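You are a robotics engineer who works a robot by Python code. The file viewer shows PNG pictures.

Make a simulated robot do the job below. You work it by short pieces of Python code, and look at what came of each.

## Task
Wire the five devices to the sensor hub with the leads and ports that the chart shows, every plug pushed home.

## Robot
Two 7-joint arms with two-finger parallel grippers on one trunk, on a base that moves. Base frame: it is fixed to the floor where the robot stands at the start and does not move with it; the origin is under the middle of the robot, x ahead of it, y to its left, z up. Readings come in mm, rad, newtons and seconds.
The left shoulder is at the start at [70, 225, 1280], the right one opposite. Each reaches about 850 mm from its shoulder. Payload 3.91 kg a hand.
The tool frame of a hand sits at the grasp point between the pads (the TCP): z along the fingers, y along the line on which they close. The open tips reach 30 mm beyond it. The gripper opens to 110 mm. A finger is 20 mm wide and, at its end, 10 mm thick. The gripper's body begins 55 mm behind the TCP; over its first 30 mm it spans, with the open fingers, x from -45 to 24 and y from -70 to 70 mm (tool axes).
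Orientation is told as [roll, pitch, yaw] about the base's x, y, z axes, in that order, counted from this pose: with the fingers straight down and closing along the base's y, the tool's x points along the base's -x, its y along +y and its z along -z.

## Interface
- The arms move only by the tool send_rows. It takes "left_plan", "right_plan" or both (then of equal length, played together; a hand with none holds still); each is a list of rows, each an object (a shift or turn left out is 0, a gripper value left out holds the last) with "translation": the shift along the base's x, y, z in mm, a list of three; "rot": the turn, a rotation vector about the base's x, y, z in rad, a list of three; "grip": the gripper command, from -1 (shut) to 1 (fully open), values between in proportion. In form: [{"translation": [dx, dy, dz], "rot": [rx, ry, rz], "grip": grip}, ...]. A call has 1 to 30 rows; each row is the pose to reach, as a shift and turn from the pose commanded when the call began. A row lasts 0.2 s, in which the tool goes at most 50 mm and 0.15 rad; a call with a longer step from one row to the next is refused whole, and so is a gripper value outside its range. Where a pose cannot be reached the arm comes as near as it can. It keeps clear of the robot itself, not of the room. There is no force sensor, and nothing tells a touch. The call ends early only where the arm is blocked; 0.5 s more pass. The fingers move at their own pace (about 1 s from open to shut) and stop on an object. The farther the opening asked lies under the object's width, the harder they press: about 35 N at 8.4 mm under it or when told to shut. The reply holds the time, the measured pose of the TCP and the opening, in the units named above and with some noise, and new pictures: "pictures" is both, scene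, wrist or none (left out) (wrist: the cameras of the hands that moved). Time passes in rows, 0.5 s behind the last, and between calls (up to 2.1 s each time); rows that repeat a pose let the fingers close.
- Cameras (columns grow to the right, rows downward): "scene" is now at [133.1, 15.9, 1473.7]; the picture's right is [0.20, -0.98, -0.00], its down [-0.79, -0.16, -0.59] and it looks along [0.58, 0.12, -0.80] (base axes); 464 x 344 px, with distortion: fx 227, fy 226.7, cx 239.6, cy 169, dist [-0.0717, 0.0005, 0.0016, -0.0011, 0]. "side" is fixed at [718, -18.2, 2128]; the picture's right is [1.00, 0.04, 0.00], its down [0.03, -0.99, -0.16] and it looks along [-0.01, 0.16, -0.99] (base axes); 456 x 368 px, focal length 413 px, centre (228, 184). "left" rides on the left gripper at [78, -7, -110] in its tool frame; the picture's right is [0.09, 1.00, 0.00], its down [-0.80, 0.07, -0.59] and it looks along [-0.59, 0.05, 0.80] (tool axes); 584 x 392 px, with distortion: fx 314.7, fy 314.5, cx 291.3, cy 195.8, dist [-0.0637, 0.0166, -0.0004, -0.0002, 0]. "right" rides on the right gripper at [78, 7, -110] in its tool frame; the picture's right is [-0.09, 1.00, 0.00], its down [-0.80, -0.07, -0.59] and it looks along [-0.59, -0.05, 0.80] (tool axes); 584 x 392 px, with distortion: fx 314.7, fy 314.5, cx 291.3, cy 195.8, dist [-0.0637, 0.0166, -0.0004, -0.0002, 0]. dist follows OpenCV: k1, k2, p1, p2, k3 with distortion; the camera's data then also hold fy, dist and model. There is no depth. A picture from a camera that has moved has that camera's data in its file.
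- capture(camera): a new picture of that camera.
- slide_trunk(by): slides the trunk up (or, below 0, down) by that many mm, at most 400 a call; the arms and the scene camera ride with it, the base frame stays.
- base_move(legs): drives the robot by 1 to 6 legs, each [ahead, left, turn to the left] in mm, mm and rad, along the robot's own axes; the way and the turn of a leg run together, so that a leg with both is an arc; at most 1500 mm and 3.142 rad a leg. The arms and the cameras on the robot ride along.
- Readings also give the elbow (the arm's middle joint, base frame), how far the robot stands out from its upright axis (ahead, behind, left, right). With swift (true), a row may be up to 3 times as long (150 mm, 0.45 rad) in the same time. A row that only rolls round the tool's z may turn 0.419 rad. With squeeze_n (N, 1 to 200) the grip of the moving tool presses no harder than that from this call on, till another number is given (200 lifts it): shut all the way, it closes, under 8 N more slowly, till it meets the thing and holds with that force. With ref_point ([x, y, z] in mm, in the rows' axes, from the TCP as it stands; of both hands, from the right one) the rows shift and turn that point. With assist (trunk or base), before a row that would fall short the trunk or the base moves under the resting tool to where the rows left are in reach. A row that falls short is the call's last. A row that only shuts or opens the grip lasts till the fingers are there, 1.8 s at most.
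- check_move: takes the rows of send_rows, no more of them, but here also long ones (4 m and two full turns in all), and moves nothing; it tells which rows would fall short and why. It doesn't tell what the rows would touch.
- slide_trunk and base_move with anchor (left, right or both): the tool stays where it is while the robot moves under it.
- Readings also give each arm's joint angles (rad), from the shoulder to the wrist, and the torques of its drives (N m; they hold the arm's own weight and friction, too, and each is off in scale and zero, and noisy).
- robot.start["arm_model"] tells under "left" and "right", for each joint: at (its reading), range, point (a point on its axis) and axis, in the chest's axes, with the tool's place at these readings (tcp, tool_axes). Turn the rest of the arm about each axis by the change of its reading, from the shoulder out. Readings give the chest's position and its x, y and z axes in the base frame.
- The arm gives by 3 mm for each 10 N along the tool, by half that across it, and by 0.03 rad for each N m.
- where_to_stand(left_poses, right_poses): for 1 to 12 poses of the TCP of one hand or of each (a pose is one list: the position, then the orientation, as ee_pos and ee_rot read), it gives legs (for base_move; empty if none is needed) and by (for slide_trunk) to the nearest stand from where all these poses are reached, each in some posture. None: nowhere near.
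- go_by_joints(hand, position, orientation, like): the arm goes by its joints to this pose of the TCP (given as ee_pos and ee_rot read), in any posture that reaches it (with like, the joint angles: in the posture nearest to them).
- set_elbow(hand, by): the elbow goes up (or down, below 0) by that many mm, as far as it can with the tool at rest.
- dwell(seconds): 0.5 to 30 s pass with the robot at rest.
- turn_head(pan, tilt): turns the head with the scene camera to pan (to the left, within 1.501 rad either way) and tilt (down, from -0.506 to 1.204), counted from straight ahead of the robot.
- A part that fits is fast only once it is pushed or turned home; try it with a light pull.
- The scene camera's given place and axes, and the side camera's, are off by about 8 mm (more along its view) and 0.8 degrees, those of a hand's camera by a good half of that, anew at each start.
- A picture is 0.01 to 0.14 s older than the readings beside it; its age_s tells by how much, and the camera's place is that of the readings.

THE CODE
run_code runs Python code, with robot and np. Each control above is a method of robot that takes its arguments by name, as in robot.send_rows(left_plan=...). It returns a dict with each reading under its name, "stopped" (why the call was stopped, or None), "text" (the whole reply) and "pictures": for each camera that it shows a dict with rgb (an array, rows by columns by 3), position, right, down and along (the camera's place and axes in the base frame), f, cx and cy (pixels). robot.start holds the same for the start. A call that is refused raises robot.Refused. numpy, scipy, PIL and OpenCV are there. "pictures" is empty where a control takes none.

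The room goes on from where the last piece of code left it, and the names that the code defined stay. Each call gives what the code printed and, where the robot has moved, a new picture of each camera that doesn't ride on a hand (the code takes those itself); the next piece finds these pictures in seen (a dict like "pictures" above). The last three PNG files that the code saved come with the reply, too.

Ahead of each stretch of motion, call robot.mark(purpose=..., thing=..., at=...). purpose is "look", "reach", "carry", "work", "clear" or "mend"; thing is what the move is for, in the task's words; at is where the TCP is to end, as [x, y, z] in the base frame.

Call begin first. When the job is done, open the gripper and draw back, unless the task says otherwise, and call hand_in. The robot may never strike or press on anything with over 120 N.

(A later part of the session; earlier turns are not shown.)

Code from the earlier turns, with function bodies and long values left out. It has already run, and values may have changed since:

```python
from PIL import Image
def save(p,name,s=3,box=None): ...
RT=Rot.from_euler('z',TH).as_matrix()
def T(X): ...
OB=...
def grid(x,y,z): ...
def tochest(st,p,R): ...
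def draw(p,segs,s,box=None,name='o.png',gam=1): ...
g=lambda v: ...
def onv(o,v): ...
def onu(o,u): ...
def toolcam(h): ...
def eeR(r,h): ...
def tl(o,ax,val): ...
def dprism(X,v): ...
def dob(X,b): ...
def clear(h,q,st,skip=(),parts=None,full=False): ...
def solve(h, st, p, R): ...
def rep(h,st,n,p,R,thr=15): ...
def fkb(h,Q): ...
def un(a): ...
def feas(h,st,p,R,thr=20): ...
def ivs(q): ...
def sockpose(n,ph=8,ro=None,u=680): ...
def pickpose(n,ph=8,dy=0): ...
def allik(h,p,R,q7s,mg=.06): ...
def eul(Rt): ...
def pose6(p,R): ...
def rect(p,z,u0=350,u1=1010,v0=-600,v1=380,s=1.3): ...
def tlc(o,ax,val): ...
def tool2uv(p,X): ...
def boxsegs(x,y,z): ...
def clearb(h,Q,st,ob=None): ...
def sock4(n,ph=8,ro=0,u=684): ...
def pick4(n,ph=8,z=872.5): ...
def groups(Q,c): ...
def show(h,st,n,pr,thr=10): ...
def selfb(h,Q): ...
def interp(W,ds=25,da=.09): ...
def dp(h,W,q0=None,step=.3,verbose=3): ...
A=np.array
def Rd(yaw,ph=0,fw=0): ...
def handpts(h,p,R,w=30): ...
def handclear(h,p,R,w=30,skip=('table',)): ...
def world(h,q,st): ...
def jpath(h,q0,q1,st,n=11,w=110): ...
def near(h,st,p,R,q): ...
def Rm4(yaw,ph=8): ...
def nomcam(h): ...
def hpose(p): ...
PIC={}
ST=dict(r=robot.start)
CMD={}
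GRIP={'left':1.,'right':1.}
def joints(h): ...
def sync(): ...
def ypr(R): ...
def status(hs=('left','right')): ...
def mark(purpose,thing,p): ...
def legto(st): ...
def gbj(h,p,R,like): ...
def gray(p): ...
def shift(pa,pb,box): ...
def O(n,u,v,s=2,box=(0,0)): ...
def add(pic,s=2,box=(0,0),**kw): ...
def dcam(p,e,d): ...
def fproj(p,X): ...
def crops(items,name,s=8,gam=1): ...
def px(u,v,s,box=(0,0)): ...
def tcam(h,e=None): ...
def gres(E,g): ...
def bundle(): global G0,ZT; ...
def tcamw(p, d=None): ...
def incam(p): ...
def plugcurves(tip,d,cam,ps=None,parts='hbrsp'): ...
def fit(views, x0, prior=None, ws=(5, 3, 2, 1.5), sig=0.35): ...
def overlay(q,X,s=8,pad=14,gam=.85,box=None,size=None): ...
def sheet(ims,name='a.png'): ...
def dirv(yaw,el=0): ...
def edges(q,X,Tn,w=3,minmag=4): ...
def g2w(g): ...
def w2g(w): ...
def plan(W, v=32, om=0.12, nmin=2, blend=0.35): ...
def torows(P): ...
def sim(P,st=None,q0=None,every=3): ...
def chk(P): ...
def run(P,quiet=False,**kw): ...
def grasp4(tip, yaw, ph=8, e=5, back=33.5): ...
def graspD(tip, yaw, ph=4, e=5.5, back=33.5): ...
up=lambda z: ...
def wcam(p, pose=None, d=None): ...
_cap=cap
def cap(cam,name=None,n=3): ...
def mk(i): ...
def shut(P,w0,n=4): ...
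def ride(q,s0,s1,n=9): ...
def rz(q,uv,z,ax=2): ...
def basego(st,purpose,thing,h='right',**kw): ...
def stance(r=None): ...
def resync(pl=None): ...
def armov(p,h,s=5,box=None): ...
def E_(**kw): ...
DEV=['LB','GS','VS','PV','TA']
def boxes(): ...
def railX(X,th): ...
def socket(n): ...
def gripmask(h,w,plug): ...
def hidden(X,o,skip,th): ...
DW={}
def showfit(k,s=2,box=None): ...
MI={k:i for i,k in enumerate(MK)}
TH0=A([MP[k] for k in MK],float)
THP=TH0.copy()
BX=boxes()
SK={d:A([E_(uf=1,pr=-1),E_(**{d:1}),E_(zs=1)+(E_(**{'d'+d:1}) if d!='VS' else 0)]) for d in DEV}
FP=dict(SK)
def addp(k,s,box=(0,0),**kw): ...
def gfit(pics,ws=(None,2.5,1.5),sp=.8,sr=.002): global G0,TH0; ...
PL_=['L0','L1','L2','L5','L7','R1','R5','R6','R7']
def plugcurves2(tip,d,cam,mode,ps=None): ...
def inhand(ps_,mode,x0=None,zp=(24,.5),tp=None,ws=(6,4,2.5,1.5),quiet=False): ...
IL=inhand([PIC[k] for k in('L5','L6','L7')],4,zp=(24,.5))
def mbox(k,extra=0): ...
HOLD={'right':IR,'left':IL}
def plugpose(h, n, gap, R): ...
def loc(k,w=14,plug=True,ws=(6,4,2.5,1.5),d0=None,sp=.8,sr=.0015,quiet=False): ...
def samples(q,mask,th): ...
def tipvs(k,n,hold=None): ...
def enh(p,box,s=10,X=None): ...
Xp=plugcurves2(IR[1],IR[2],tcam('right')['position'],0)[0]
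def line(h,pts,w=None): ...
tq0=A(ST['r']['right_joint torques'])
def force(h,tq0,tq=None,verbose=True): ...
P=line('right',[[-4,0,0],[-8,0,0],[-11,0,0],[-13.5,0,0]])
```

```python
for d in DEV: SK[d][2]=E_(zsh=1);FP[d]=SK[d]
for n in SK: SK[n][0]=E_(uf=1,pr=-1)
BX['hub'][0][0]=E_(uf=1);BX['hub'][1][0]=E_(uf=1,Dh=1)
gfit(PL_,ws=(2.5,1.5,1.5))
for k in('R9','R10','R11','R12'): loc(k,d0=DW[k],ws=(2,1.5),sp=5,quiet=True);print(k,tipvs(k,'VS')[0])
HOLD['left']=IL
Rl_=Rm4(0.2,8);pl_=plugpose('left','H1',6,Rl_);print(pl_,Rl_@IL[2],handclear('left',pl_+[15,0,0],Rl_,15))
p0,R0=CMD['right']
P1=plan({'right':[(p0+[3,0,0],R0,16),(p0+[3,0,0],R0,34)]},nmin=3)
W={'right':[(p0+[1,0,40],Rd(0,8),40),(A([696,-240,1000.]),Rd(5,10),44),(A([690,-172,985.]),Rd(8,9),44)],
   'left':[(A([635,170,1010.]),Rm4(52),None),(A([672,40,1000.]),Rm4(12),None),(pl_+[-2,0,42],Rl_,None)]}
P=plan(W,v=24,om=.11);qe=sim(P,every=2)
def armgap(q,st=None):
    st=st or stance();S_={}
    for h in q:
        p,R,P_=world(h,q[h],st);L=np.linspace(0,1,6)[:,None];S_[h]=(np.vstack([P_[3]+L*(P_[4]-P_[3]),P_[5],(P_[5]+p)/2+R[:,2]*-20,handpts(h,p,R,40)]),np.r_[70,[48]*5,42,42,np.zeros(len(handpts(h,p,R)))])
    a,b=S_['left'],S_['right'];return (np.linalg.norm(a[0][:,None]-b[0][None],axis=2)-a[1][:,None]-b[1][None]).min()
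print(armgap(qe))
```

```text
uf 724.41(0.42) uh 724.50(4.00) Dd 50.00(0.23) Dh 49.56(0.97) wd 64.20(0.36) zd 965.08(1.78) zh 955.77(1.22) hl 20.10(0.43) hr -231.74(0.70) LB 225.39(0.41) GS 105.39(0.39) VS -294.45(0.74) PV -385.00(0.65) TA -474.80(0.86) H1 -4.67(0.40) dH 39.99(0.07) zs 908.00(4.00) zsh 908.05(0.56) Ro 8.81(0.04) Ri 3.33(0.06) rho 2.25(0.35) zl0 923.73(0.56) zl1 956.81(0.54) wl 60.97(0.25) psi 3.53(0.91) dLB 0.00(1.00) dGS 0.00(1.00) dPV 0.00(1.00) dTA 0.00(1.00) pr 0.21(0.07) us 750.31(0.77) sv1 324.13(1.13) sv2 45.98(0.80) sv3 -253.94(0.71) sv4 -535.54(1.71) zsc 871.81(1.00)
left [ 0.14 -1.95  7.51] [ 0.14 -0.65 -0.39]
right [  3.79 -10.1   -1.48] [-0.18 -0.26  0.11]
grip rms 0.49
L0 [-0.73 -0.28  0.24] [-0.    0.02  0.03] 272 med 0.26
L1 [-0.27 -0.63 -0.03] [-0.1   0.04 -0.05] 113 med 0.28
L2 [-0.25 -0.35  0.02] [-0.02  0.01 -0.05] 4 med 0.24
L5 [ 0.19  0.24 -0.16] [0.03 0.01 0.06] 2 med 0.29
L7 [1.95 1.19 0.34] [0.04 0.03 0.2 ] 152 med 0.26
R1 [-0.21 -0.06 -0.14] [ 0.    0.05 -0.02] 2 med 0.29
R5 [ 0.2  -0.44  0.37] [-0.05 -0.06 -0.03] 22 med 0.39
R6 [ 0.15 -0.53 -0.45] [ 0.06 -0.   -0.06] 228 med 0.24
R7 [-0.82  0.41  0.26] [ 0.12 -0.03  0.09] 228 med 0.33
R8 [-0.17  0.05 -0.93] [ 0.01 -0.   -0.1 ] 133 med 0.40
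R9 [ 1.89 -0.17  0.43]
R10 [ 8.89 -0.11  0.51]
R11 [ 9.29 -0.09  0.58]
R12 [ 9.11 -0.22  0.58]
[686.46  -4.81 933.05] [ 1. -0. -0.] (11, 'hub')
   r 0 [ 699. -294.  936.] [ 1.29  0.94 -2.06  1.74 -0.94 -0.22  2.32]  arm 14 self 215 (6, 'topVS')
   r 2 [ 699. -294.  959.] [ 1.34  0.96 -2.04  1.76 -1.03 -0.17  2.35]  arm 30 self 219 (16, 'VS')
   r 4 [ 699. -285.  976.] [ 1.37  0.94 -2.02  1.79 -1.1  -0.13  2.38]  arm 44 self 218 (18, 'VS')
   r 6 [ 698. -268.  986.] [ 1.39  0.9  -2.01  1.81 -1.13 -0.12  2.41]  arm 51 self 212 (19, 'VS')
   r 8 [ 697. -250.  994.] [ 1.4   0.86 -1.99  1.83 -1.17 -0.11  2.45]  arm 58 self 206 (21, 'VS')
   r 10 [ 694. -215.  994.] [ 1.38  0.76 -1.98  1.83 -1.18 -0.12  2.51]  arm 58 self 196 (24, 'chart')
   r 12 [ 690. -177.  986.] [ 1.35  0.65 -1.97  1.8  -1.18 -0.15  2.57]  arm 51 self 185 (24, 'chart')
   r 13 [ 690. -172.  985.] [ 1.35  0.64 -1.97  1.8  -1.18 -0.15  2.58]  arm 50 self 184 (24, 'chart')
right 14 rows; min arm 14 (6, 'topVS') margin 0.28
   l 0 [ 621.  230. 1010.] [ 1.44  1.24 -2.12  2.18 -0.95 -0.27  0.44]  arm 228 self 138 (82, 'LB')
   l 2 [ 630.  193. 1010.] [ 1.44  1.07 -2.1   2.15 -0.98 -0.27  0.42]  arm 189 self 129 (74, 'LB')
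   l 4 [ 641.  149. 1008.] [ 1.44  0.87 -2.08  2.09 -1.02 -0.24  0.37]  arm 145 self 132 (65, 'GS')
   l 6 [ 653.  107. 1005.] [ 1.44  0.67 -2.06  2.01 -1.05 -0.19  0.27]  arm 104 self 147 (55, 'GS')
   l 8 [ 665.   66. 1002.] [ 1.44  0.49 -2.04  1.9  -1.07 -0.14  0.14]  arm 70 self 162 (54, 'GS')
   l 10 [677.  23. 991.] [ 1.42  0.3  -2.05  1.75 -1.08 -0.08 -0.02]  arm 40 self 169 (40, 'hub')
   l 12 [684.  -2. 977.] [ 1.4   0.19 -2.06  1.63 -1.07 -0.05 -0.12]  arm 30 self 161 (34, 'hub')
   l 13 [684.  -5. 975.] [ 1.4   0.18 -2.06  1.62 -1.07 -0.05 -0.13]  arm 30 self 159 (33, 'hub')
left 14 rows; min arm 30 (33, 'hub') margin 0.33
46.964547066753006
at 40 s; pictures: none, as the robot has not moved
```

```python
def release(h,back,w=34,thing=''):
    p0,R0=CMD[h];p=p0+A(back,float);mark('clear',thing,p)
    r=run({h:[(p,R0,g2w(GRIP[h])),(p,R0,w)]},quiet=True)
    assert r[h+'_gripper_width']>w-6,r[h+'_gripper_width']
release('right',[3,0,0],34,'orange plug in the vacuum switch')
P=plan(W,v=24,om=.11);chk(P)
mark('carry','orange lead, plug for hub port 1',W['left'][-1][0])
run(P)
cap('left','L8',4);cap('right','R13',4)
save(PIC['L8'],'a.png',3);save(PIC['R13'],'b.png',3)
```

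```text
every row is in reach
t 45.1 stop None stance [ 333.52  -20.82   -0.03 1442.4 ]
  right [ 691.28 -171.76  984.1 ] cmd [ 690. -172.  985.] w 43.6 q [ 1.34  0.64 -1.97  1.8  -1.17 -0.16  2.58] arm clr 50 elb [ 648. -406. 1376.]
  left [684.92  -3.68 975.3 ] cmd [684.46  -4.81 975.05] w 13.2 q [ 1.38  0.19 -2.04  1.62 -1.09 -0.08 -0.14] arm clr 30 elb [ 692.  244. 1374.]
at 45 s; pictures: scene, side, a.png, b.png
```

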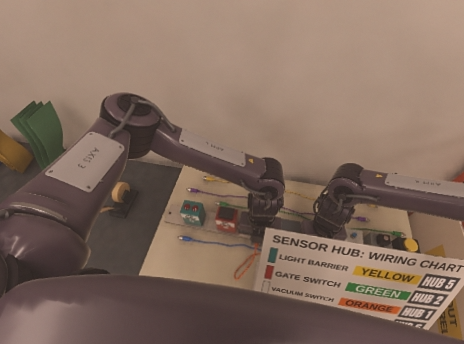

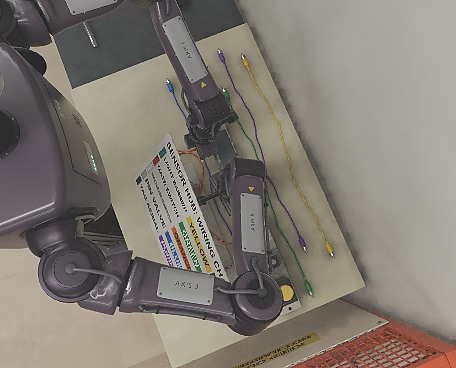

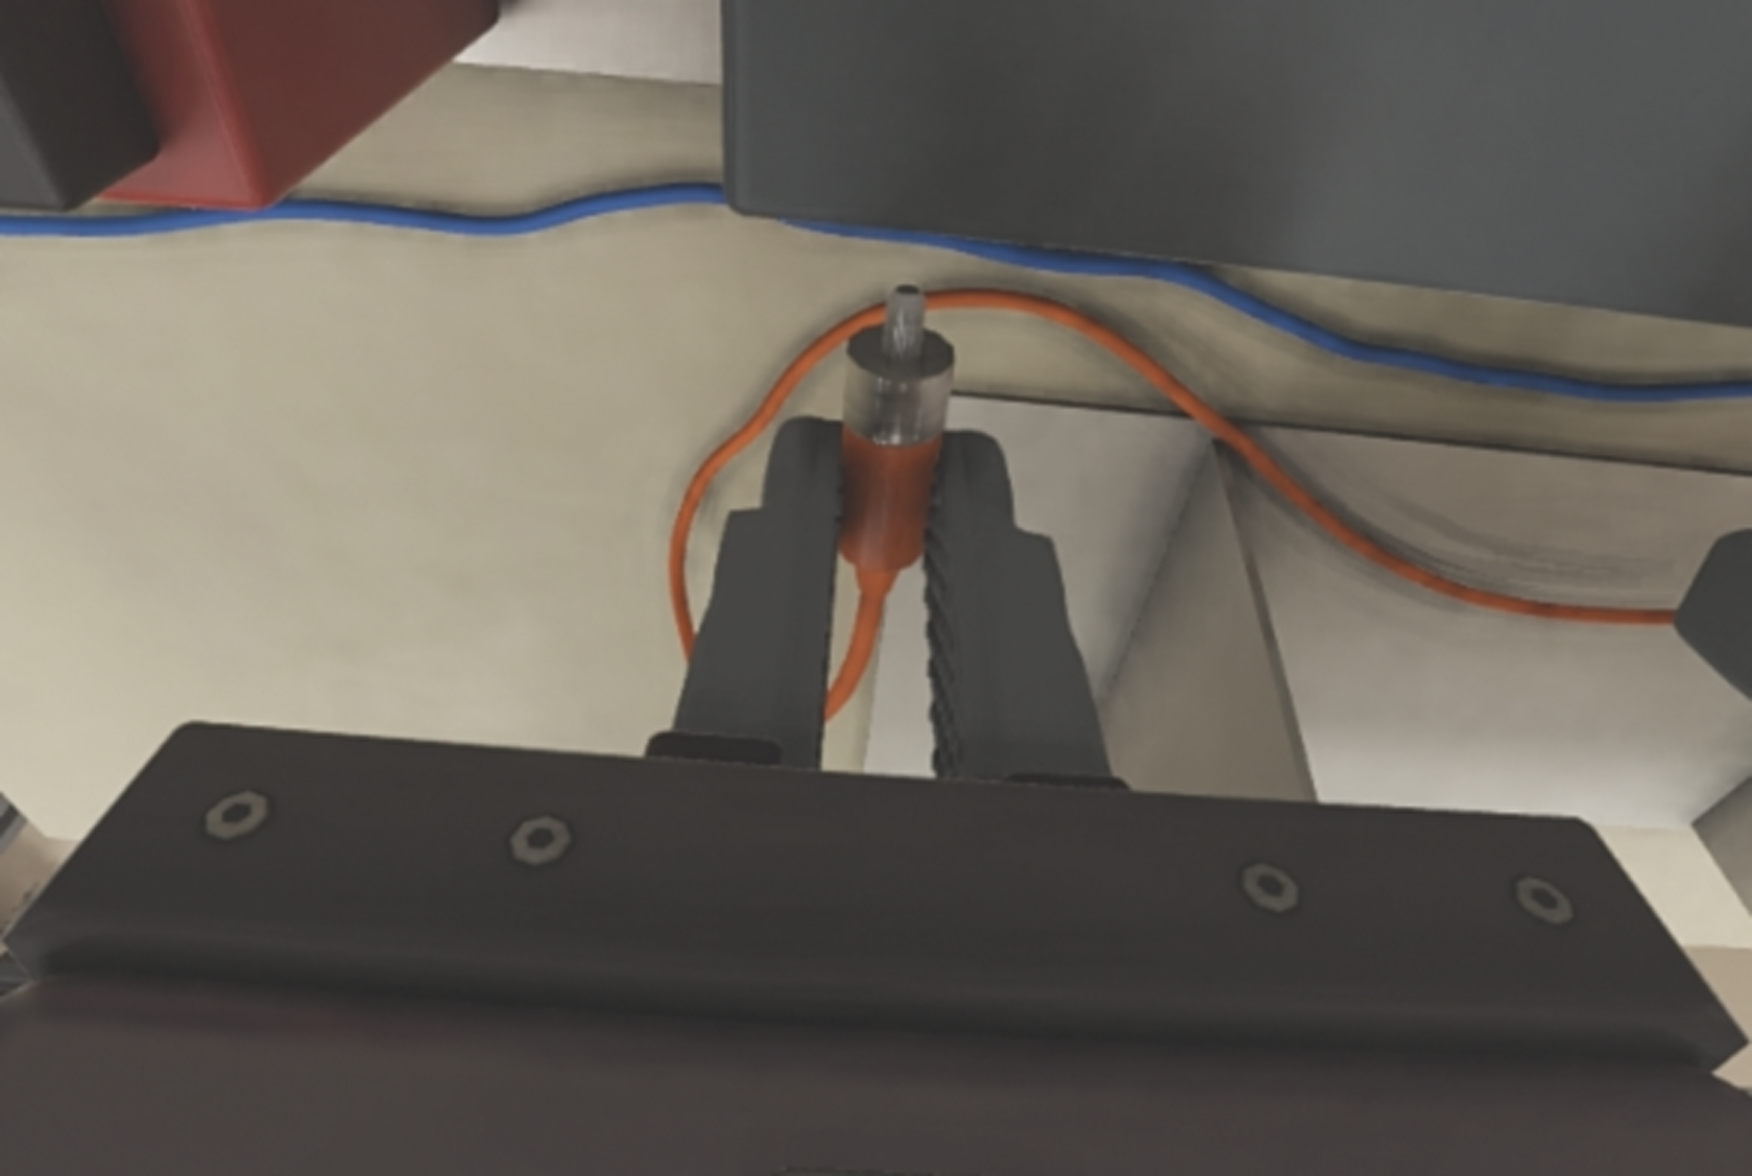

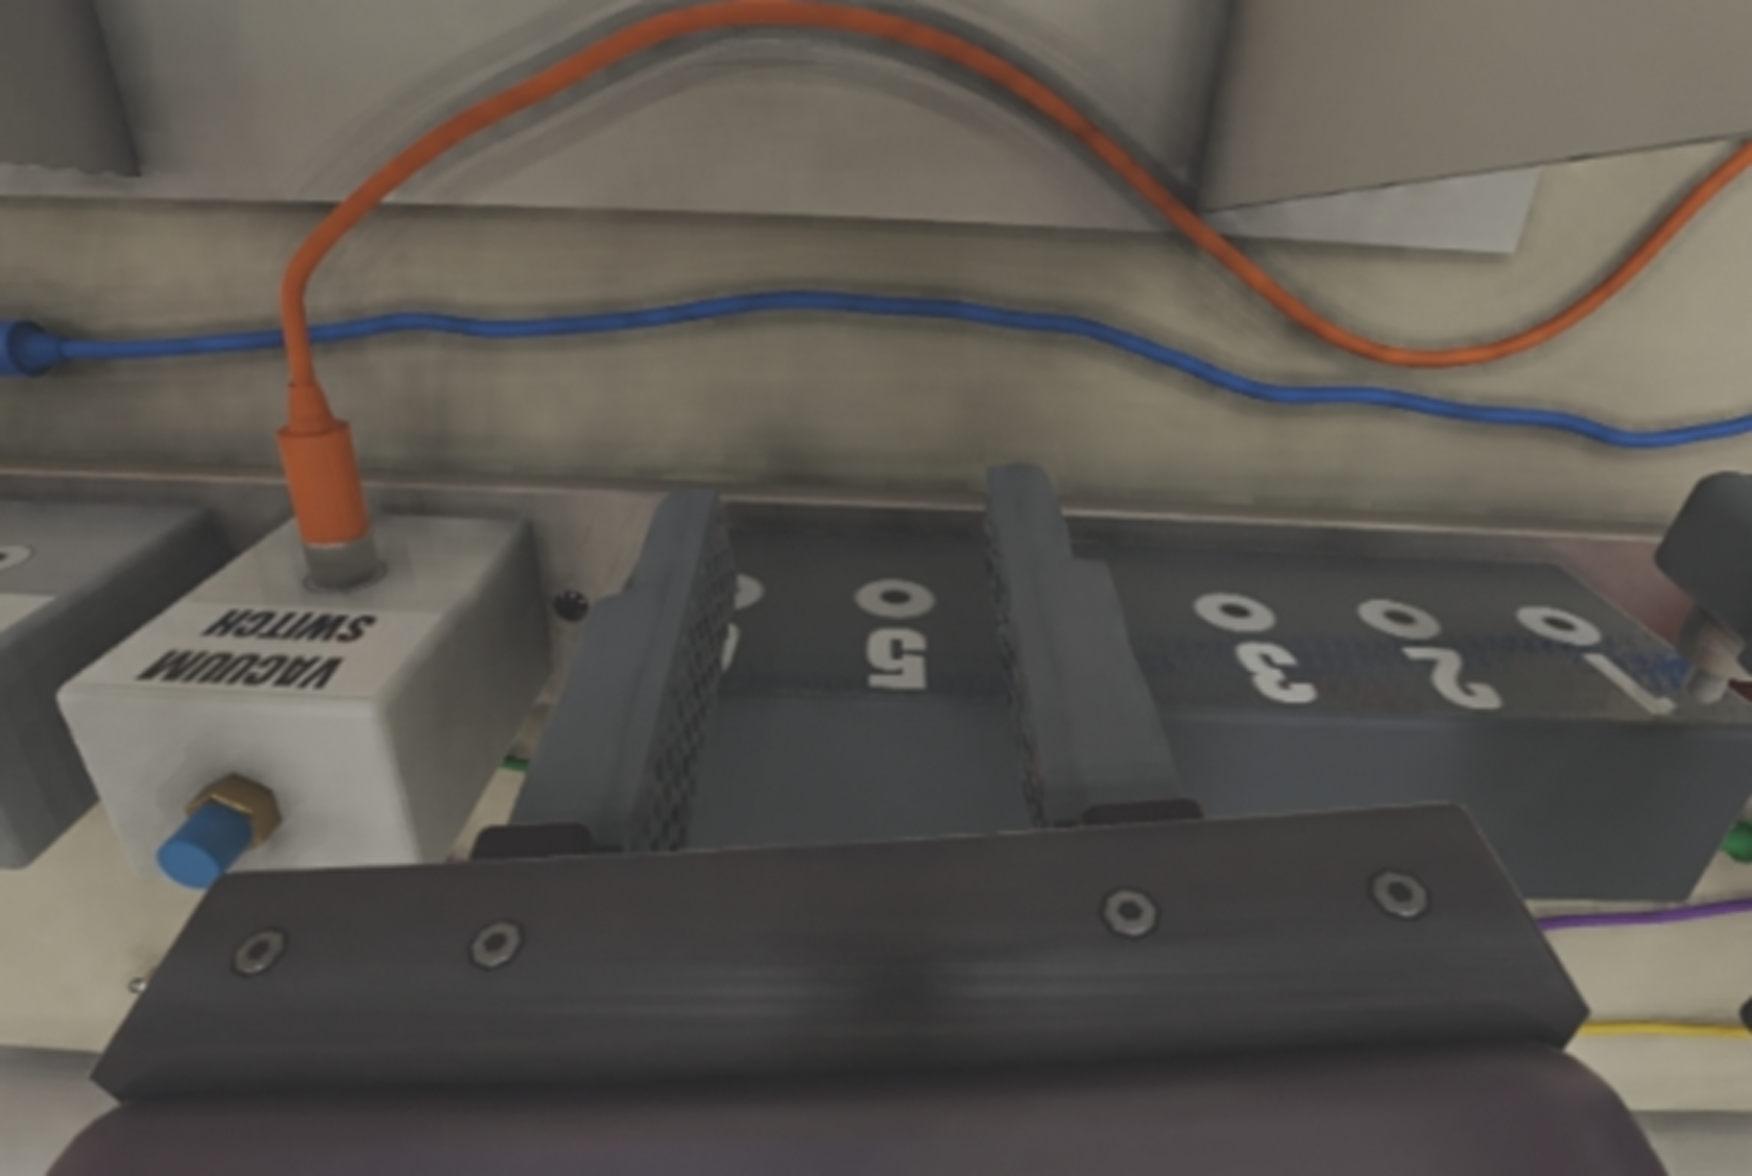

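```python
PIC['R13']['mask']=gripmask('right',44,False);PIC['R13']['mask'][150:240,545:]=1;PIC['R13']['mask'][120:200,85:135]=1
PIC['L8']['mask']=gripmask('left',14,True)
addp('R13',3,H5=(894,597),H3=(1235,611),H2=(1398,619),H1=(1559,626),s3=(570,605))
PL_+=['R13','L8'];gfit(PL_,ws=(5,3,1.5,1.5))
IL=inhand([PIC[k] for k in('L6','L7','L8')],4,x0=IL[0],zp=(24.9,.5));inhand(PIC['L8'],4,x0=IL[0],zp=(24.9,.5));HOLD['left']=IL
e,dv=tipvs('L8','H1');print(e,dv)
q=wcam(PIC['R13'],d=DW['R13']);tip=socket('H1')+e
sheet([showfit('L8',2),overlay(q,plugcurves(tip,dv,q['position'],parts='bsp')[0],9,20,.7)])
Image.fromarray(showfit('R13',3)).save('b.png')
```

```text
uf 724.24(0.35) uh 724.50(4.00) Dd 50.03(0.22) Dh 50.67(0.36) wd 64.90(0.32) zd 963.13(0.80) zh 954.77(0.60) hl 20.06(0.35) hr -228.99(0.47) LB 225.31(0.39) GS 105.17(0.36) VS -294.58(0.55) PV -385.02(0.59) TA -475.03(0.79) H1 -4.62(0.35) dH 39.98(0.06) zs 908.00(4.00) zsh 907.95(0.51) Ro 8.81(0.04) Ri 3.33(0.05) rho 2.59(0.31) zl0 923.60(0.52) zl1 956.72(0.50) wl 61.07(0.25) psi 4.29(0.85) dLB 0.00(1.00) dGS 0.00(1.00) dPV 0.00(1.00) dTA 0.00(1.00) pr 0.27(0.06) us 750.07(0.68) sv1 324.08(1.12) sv2 45.90(0.78) sv3 -253.98(0.60) sv4 -535.54(1.70) zsc 871.76(0.92)
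left [ 0.19 -1.88  7.5 ] [ 0.16 -0.67 -0.38]
right [  3.78 -10.02  -1.47] [-0.17 -0.26  0.12]
grip rms 0.50
L0 [-0.9  -0.46  0.17] [0.   0.04 0.1 ] 271 med 0.27
L1 [-0.27 -0.57 -0.04] [-0.09  0.04 -0.03] 111 med 0.29
L2 [-0.34 -0.48  0.01] [-0.02  0.01 -0.07] 4 med 0.19
L5 [ 0.12  0.19 -0.16] [0.03 0.01 0.04] 2 med 0.22
L7 [1.53 1.12 0.28] [0.01 0.04 0.24] 149 med 0.25
R1 [-0.18 -0.06 -0.12] [-0.    0.04 -0.02] 2 med 0.25
R5 [ 0.18 -0.4   0.34] [-0.04 -0.05 -0.03] 22 med 0.36
R6 [-0.07 -0.53 -0.68] [ 0.05  0.02 -0.02] 227 med 0.24
R7 [-0.98  0.48  0.31] [ 0.08 -0.02  0.12] 227 med 0.32
R8 [-0.36  0.09 -0.92] [-0.02  0.01 -0.06] 131 med 0.40
R13 [ 0.96 -0.63 -0.98] [ 0.14 -0.05 -0.21] 154 med 0.24
L8 [0.35 0.79 1.43] [ 0.03 -0.06 -0.14] 45 med 0.30
left centre [ 1.83 -0.08 25.24] yaw,tilt [-0.09 -8.29] tip [34.48 -0.13 20.48] sd [0.13 0.06 0.23] [0.16 0.23] rms 0.30
left centre [ 1.74 -0.04 25.38] yaw,tilt [-0.36 -8.36] tip [34.39 -0.25 20.58] sd [0.24 0.1  0.42] [0.27 0.37] rms 0.31
[-7.42  0.76 43.49] [1.   0.   0.01]
at 45 s; pictures: a.png, b.png
```

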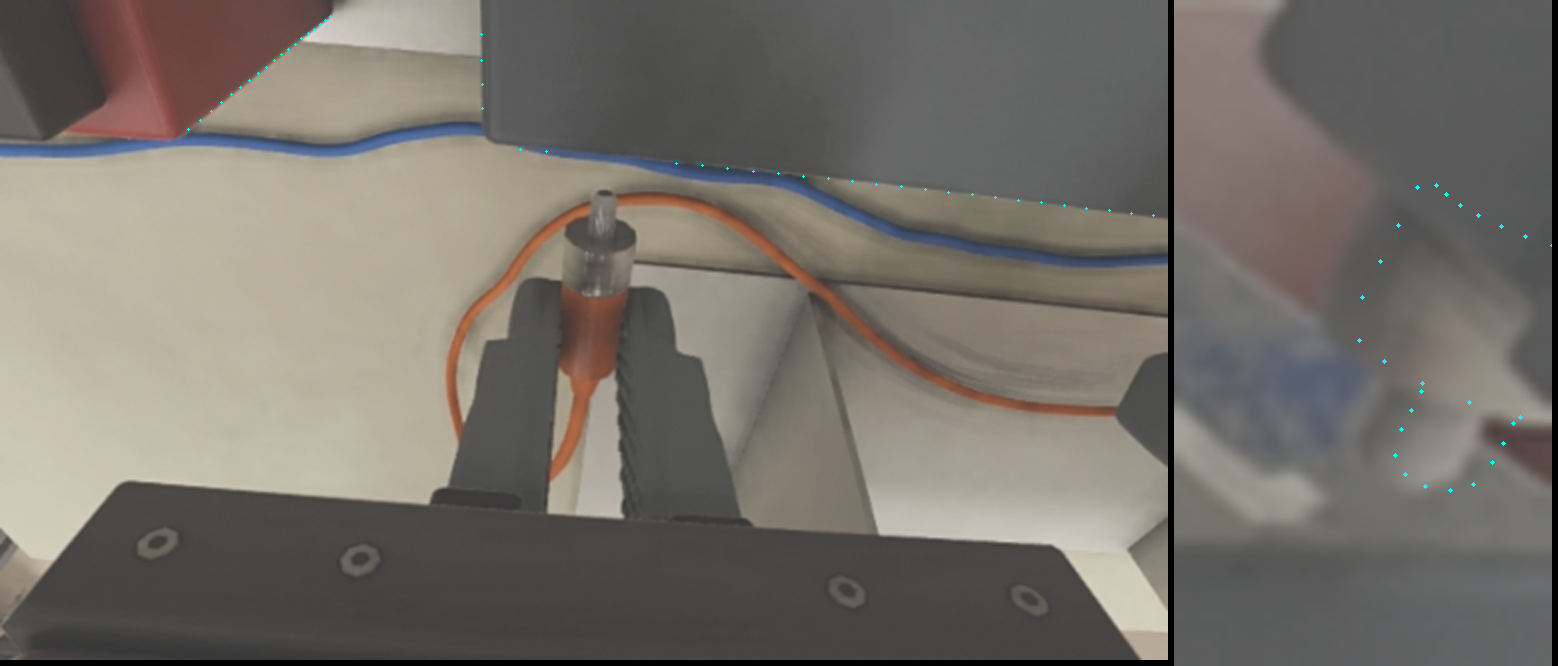

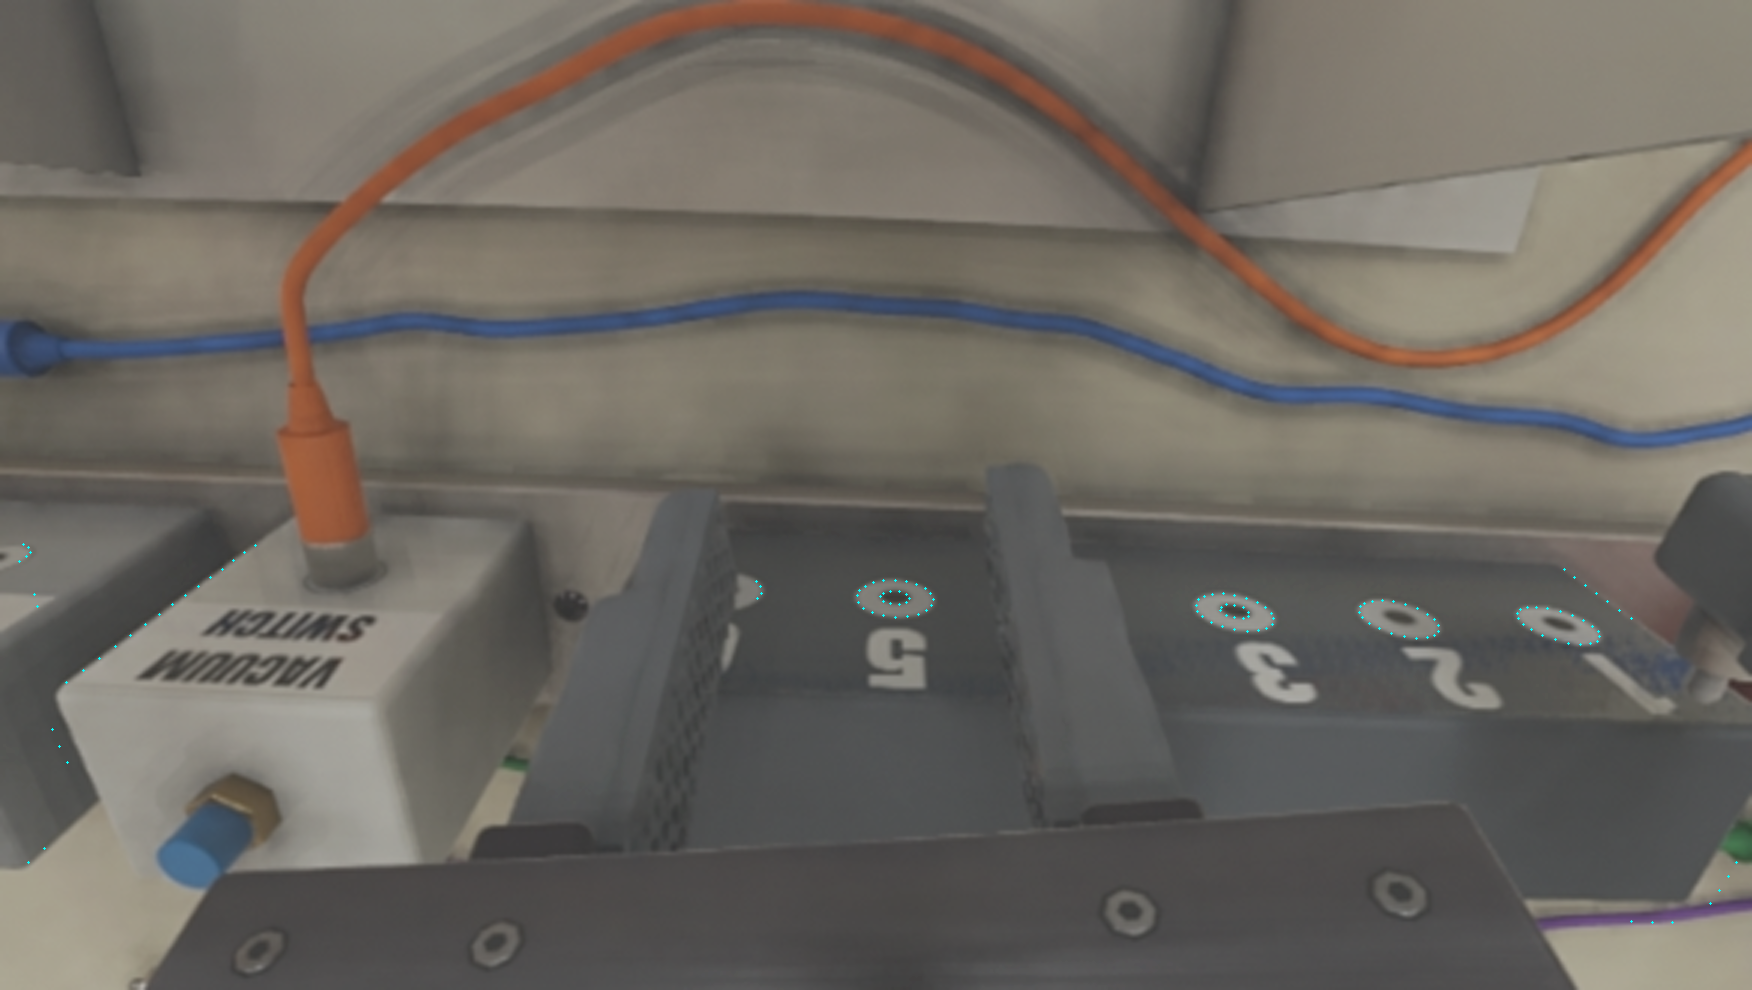

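```python
for k,a in(('R13',(1620,898)),('R7',(1650,903)),('R6',(450,592))):
    print(k,rz(wcam(PIC[k],d=DW[k]),px(*a,3),773.3,0))
print(rz(wcam(PIC['L8']),px(1500,296,3),725.5,0),rz(wcam(PIC['L8']),px(150,205,3),724.3,0))
sheet([enh(PIC['L8'],(0,0,130,90),6),enh(PIC['L8'],(220,30,330,120),6)])
```

```text
R13 [773.3    5.32 947.35]
R7 [ 773.3  -139.63  949.38]
R6 [773.3  -11.77 947.79]
[725.5  -79.53 954.64] [724.3   84.68 962.38]
at 45 s; pictures: a.png
```

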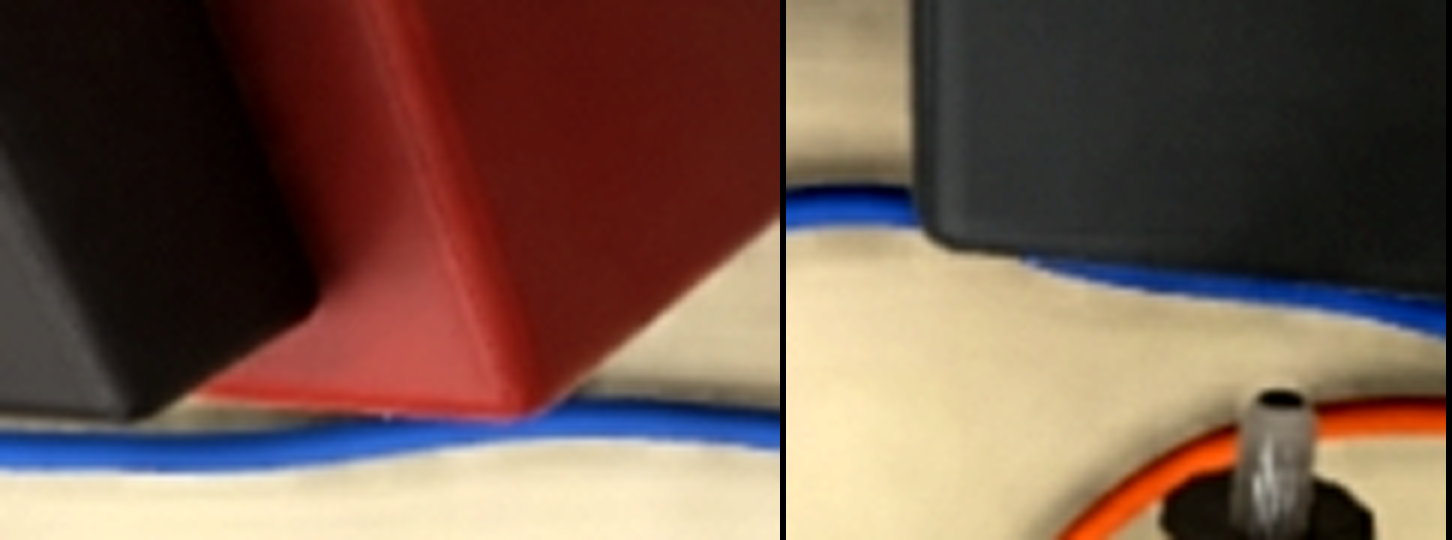

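```python
def Q_(k): return wcam(PIC[k],d=DW[k])
for k,a in(('R13',(900,695)),('R7',(1500,727)),('R7',(1280,750)),('R6',(375,367)),('R8',(1650,852))): print('hub crease',k,rz(Q_(k),px(*a,3),725,0))
for k,a in(('R13',(220,699)),('R7',(400,845)),('R7',(60,862))): print('dev crease',k,rz(Q_(k),px(*a,3),726,0))
print('L7 LB crease',rz(Q_('L7'),px(1010,200,2),723.8,0))
for z in(950,953):
    print(z,[rz(Q_(k),px(*a,3),z) for k,a in(('R13',(1620,898)),('R7',(1650,903)),('R6',(450,592)))],rz(wcam(PIC['L8']),px(1500,296,3),z))
for z in(958,961):
    print(z,'VS back',rz(Q_('R13'),px(350,866,3),z),'VS right',rz(Q_('R13'),px(95,785,3),z),'VS left crease',rz(Q_('R13'),px(400,785,3),z),'GS back',rz(Q_('L7'),px(1104,415,2),z),'GS front',rz(wcam(PIC['L8']),px(150,205,3),z))
sheet([enh(PIC['R13'],(10,160,200,300),5),enh(PIC['R6'],(130,100,260,220),6)])
```

```text
hub crease R13 [ 725.  -163.6  947.2]
hub crease R7 [ 725.   -181.8   947.99]
hub crease R7 [ 725.   -222.86  949.85]
hub crease R6 [725.   -39.15 944.48]
hub crease R8 [ 725.   -179.13  948.38]
dev crease R13 [ 726.   -293.13  958.37]
dev crease R7 [ 726.   -383.02  960.3 ]
dev crease R7 [ 726.   -451.73  961.04]
L7 LB crease [723.8  229.22 961.11]
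950 [array([770.68,   2.29, 950.  ]), array([ 772.56, -140.29,  950.  ]), array([771.47, -11.26, 950.  ])] [723.52 -82.91 950.  ]
953 [array([767.71,  -1.14, 953.  ]), array([ 769. , -143.5,  953. ]), array([768.98, -10.58, 953.  ])] [724.8  -80.72 953.  ]
958 VS back [ 767.78 -277.32  958.  ] VS right [ 749.68 -327.16  958.  ] VS left crease [ 744.86 -261.8   958.  ] GS back [772.08 137.06 958.  ] GS front [722.24  88.17 958.  ]
961 VS back [ 764.71 -275.1   961.  ] VS right [ 746.99 -323.89  961.  ] VS left crease [ 742.27 -259.9   961.  ] GS back [769.44 140.92 961.  ] GS front [723.65  85.78 961.  ]
at 45 s; pictures: a.png
```

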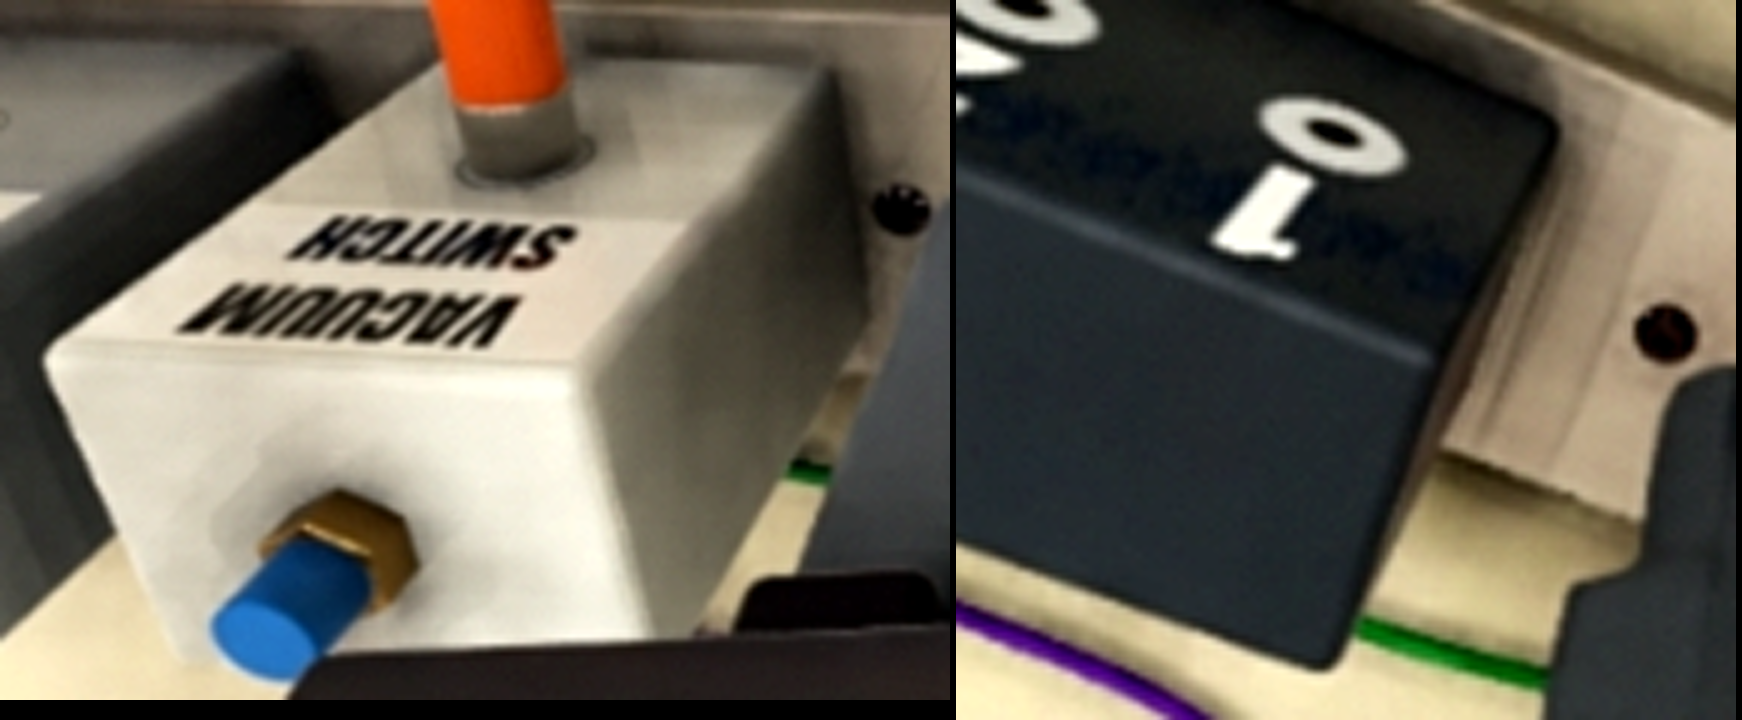

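```python
for k,v in dict(zh=948.3,zd=959.3,Dh=50,wd=64.3,rho=2.2).items(): TH0[MI[k]]=THP[MI[k]]=v
OFF={'left':A([1.2,1.0,0.]),'right':A([0,0,-.3])}
for k in('L7','L8'): PIC[k]['pose']=(PIC[k]['pose'][0]+OFF['left'],PIC[k]['pose'][1])
DW['L7'][:3]-=OFF['left'];DW['L8']=np.zeros(6)
def cap(cam,name=None,n=4):
    p=_cap(cam,name,n)
    if cam in CMD:
        p['pose']=(CMD[cam][0]+OFF[cam],CMD[cam][1]);r=ST['r'];p['read']=(T(r[cam+'_ee_pos']),RT.T@eeR(r,cam));p['q']=joints(cam);p['tq']=A(r[cam+'_joint torques'])
    return p
gfit(PL_,ws=(3,2,1.5,1.5))
e,dv=tipvs('L8','H1');print(e,dv)
q=wcam(PIC['R13'],d=DW['R13']);tip=socket('H1')+e
sheet([showfit('L8',2),overlay(q,plugcurves(tip,dv,q['position'],parts='bsp')[0],9,20,.7)])
Image.fromarray(np.vstack([showfit('R13',3,(0,150,584,330)),showfit('R6',3,(0,40,584,290))])).save('b.png')
```

```text
uf 724.44(0.35) uh 724.50(4.00) Dd 50.03(0.22) Dh 49.50(0.31) wd 65.09(0.32) zd 960.31(0.58) zh 950.37(0.57) hl 20.47(0.35) hr -229.26(0.45) LB 225.67(0.39) GS 105.60(0.36) VS -294.49(0.54) PV -384.85(0.58) TA -474.74(0.78) H1 -4.30(0.35) dH 40.00(0.06) zs 908.00(4.00) zsh 908.21(0.51) Ro 8.82(0.04) Ri 3.33(0.05) rho 2.88(0.31) zl0 923.86(0.51) zl1 956.94(0.50) wl 61.03(0.25) psi 3.63(0.85) dLB 0.00(1.00) dGS 0.00(1.00) dPV 0.00(1.00) dTA 0.00(1.00) pr 0.25(0.06) us 750.23(0.68) sv1 324.25(1.13) sv2 46.24(0.78) sv3 -253.79(0.60) sv4 -535.48(1.70) zsc 872.14(0.91)
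left [ 0.14 -1.99  7.55] [ 0.12 -0.64 -0.39]
right [  3.8  -10.15  -1.43] [-0.21 -0.26  0.13]
grip rms 0.50
L0 [-0.77 -0.07  0.33] [0.01 0.04 0.04] 271 med 0.24
L1 [-0.39 -0.37  0.07] [-0.1   0.04 -0.04] 112 med 0.29
L2 [-0.2  -0.32  0.05] [-0.02  0.   -0.05] 4 med 0.21
L5 [ 0.2   0.23 -0.13] [0.03 0.01 0.06] 2 med 0.28
L7 [0.84 0.54 0.4 ] [0.02 0.05 0.17] 151 med 0.26
R1 [-0.22 -0.06 -0.15] [ 0.    0.05 -0.02] 2 med 0.31
R5 [ 0.27 -0.27  0.41] [-0.04 -0.07 -0.01] 22 med 0.35
R6 [ 0.13 -0.27 -0.35] [ 0.04  0.01 -0.04] 227 med 0.21
R7 [-0.94  0.63  0.56] [ 0.11 -0.02  0.12] 229 med 0.33
R8 [-0.3   0.27 -0.66] [ 0.    0.   -0.07] 133 med 0.41
R13 [ 0.99 -0.45 -0.6 ] [ 0.15 -0.06 -0.23] 156 med 0.23
L8 [ 0.43 -0.44 -0.23] [-0.    0.01  0.01] 45 med 0.19
[-6.45  0.3  41.52] [1.   0.01 0.  ]
at 45 s; pictures: a.png, b.png
```

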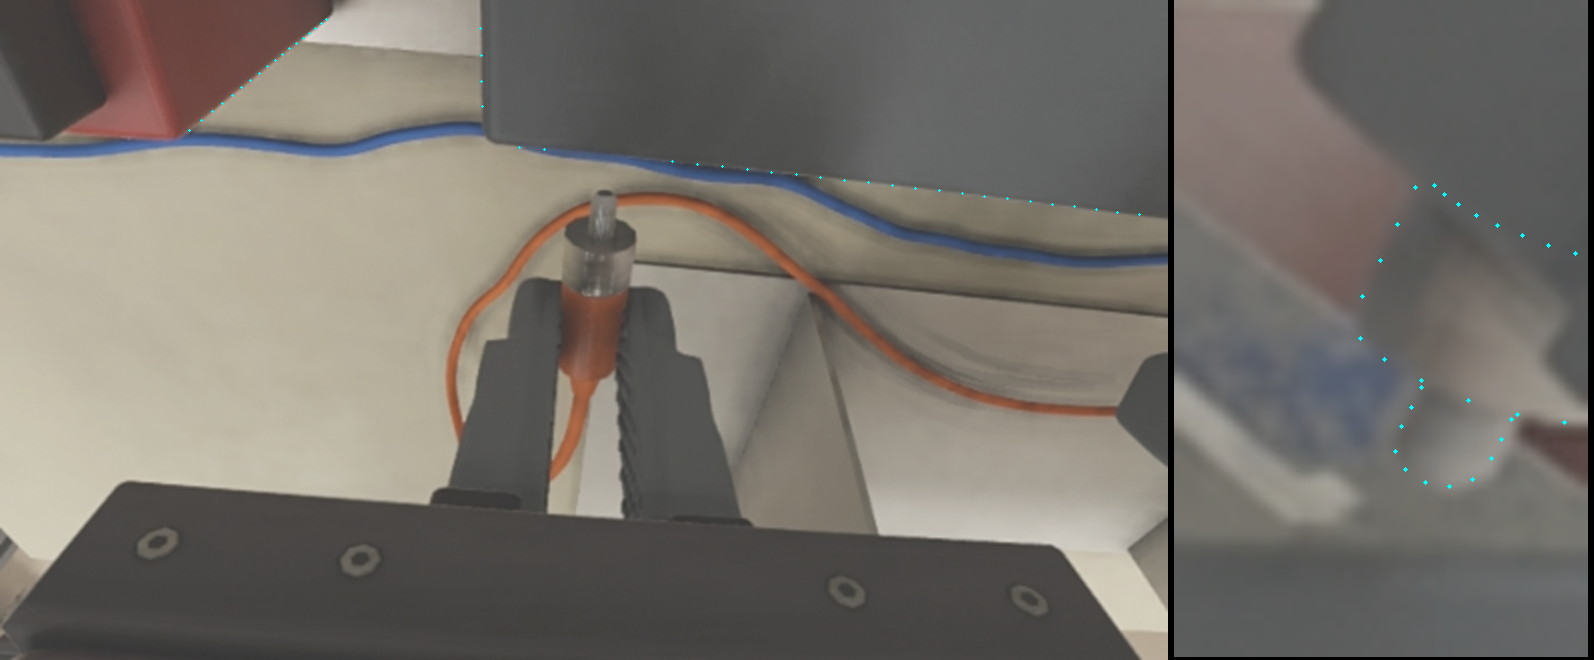

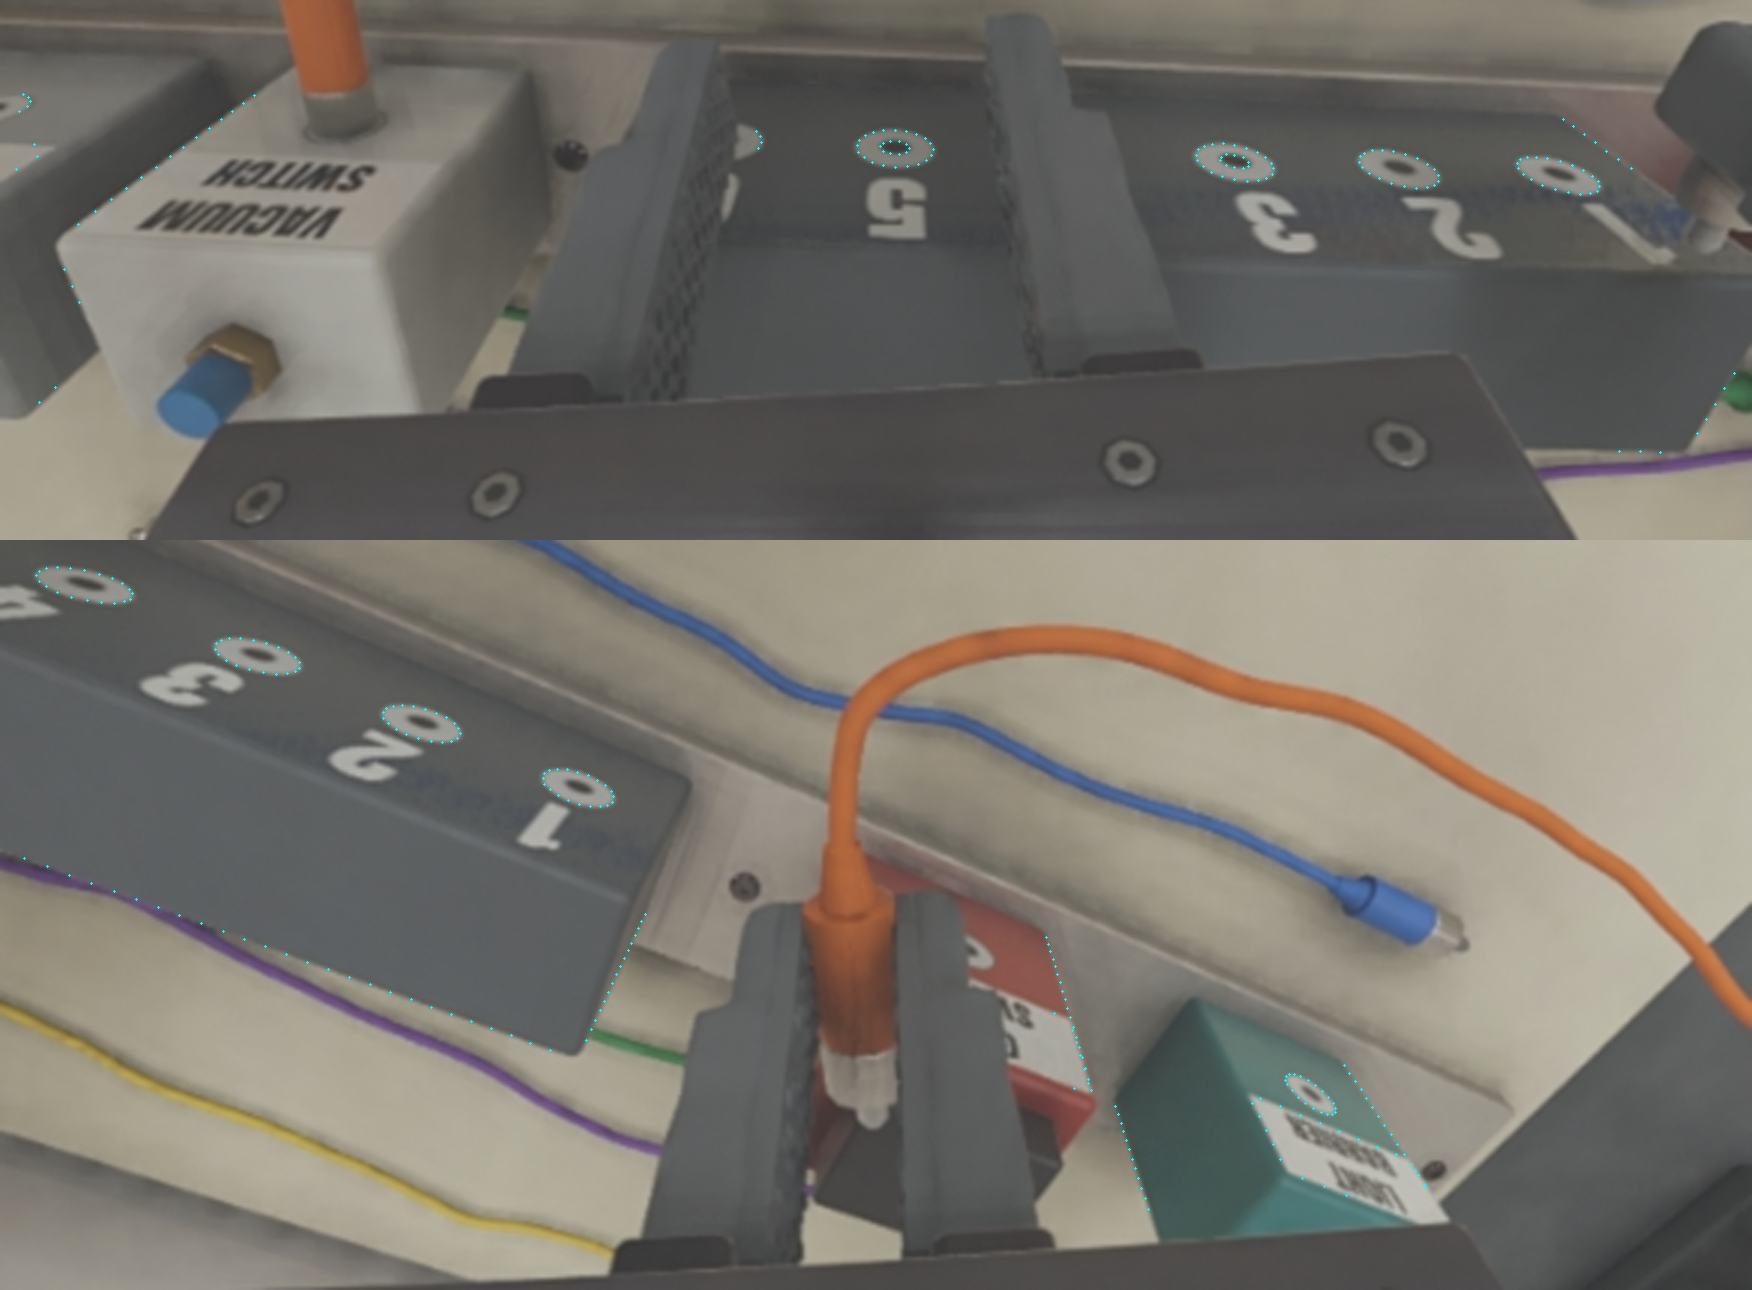

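```python
for k in BX: OB[k]=mbox(k)
e,dv=tipvs('L8','H1');p0,R0=CMD['left']
tgt=p0-e+[-4,0,.3]
P=plan({'left':[(tgt,R0,None)]},v=14);sim(P,every=0)
mark('carry','orange lead, plug for hub port 1',tgt)
run(P);cap('left','L9');cap('right','R14');loc('L9',d0=DW['L8'],ws=(4,2.5,1.5))
def other(k,n,e,dv,w=44,d0=None):
    loc(k,w,False,d0=d0,ws=(3,2,1.5),quiet=True);q=Q_(k)
    return overlay(q,plugcurves(socket(n)+e,dv,q['position'],parts='bsp')[0],10,16,.7)
e,dv=tipvs('L9','H1');print(e,dv)
sheet([showfit('L9',2,(100,0,584,260)),other('R14','H1',e,dv,d0=DW['R13'])])
```

```text
left 5 rows; min arm 31 (26, 'hub') margin 0.39
t 46.4 stop None stance [ 333.57  -20.96   -0.03 1442.4 ]
  left [688.85  -4.45 935.1 ] cmd [686.91  -5.11 933.83] w 13.2 q [ 1.3   0.15 -2.09  1.49 -1.02 -0.1  -0.21] arm clr 34 elb [ 688.  234. 1350.]
L9 d [ 0.72 -1.26  0.18] [ 0.01 -0.01 -0.04] sd [0.2  0.17 0.37] 42 med 0.14 read-cmd [ 0.74 -0.34  1.27] cam-cmd [-0.36 -1.17  0.76]
[-3.71 -0.85  0.72] [1.   0.   0.01]
at 46 s; pictures: scene, side, a.png
```

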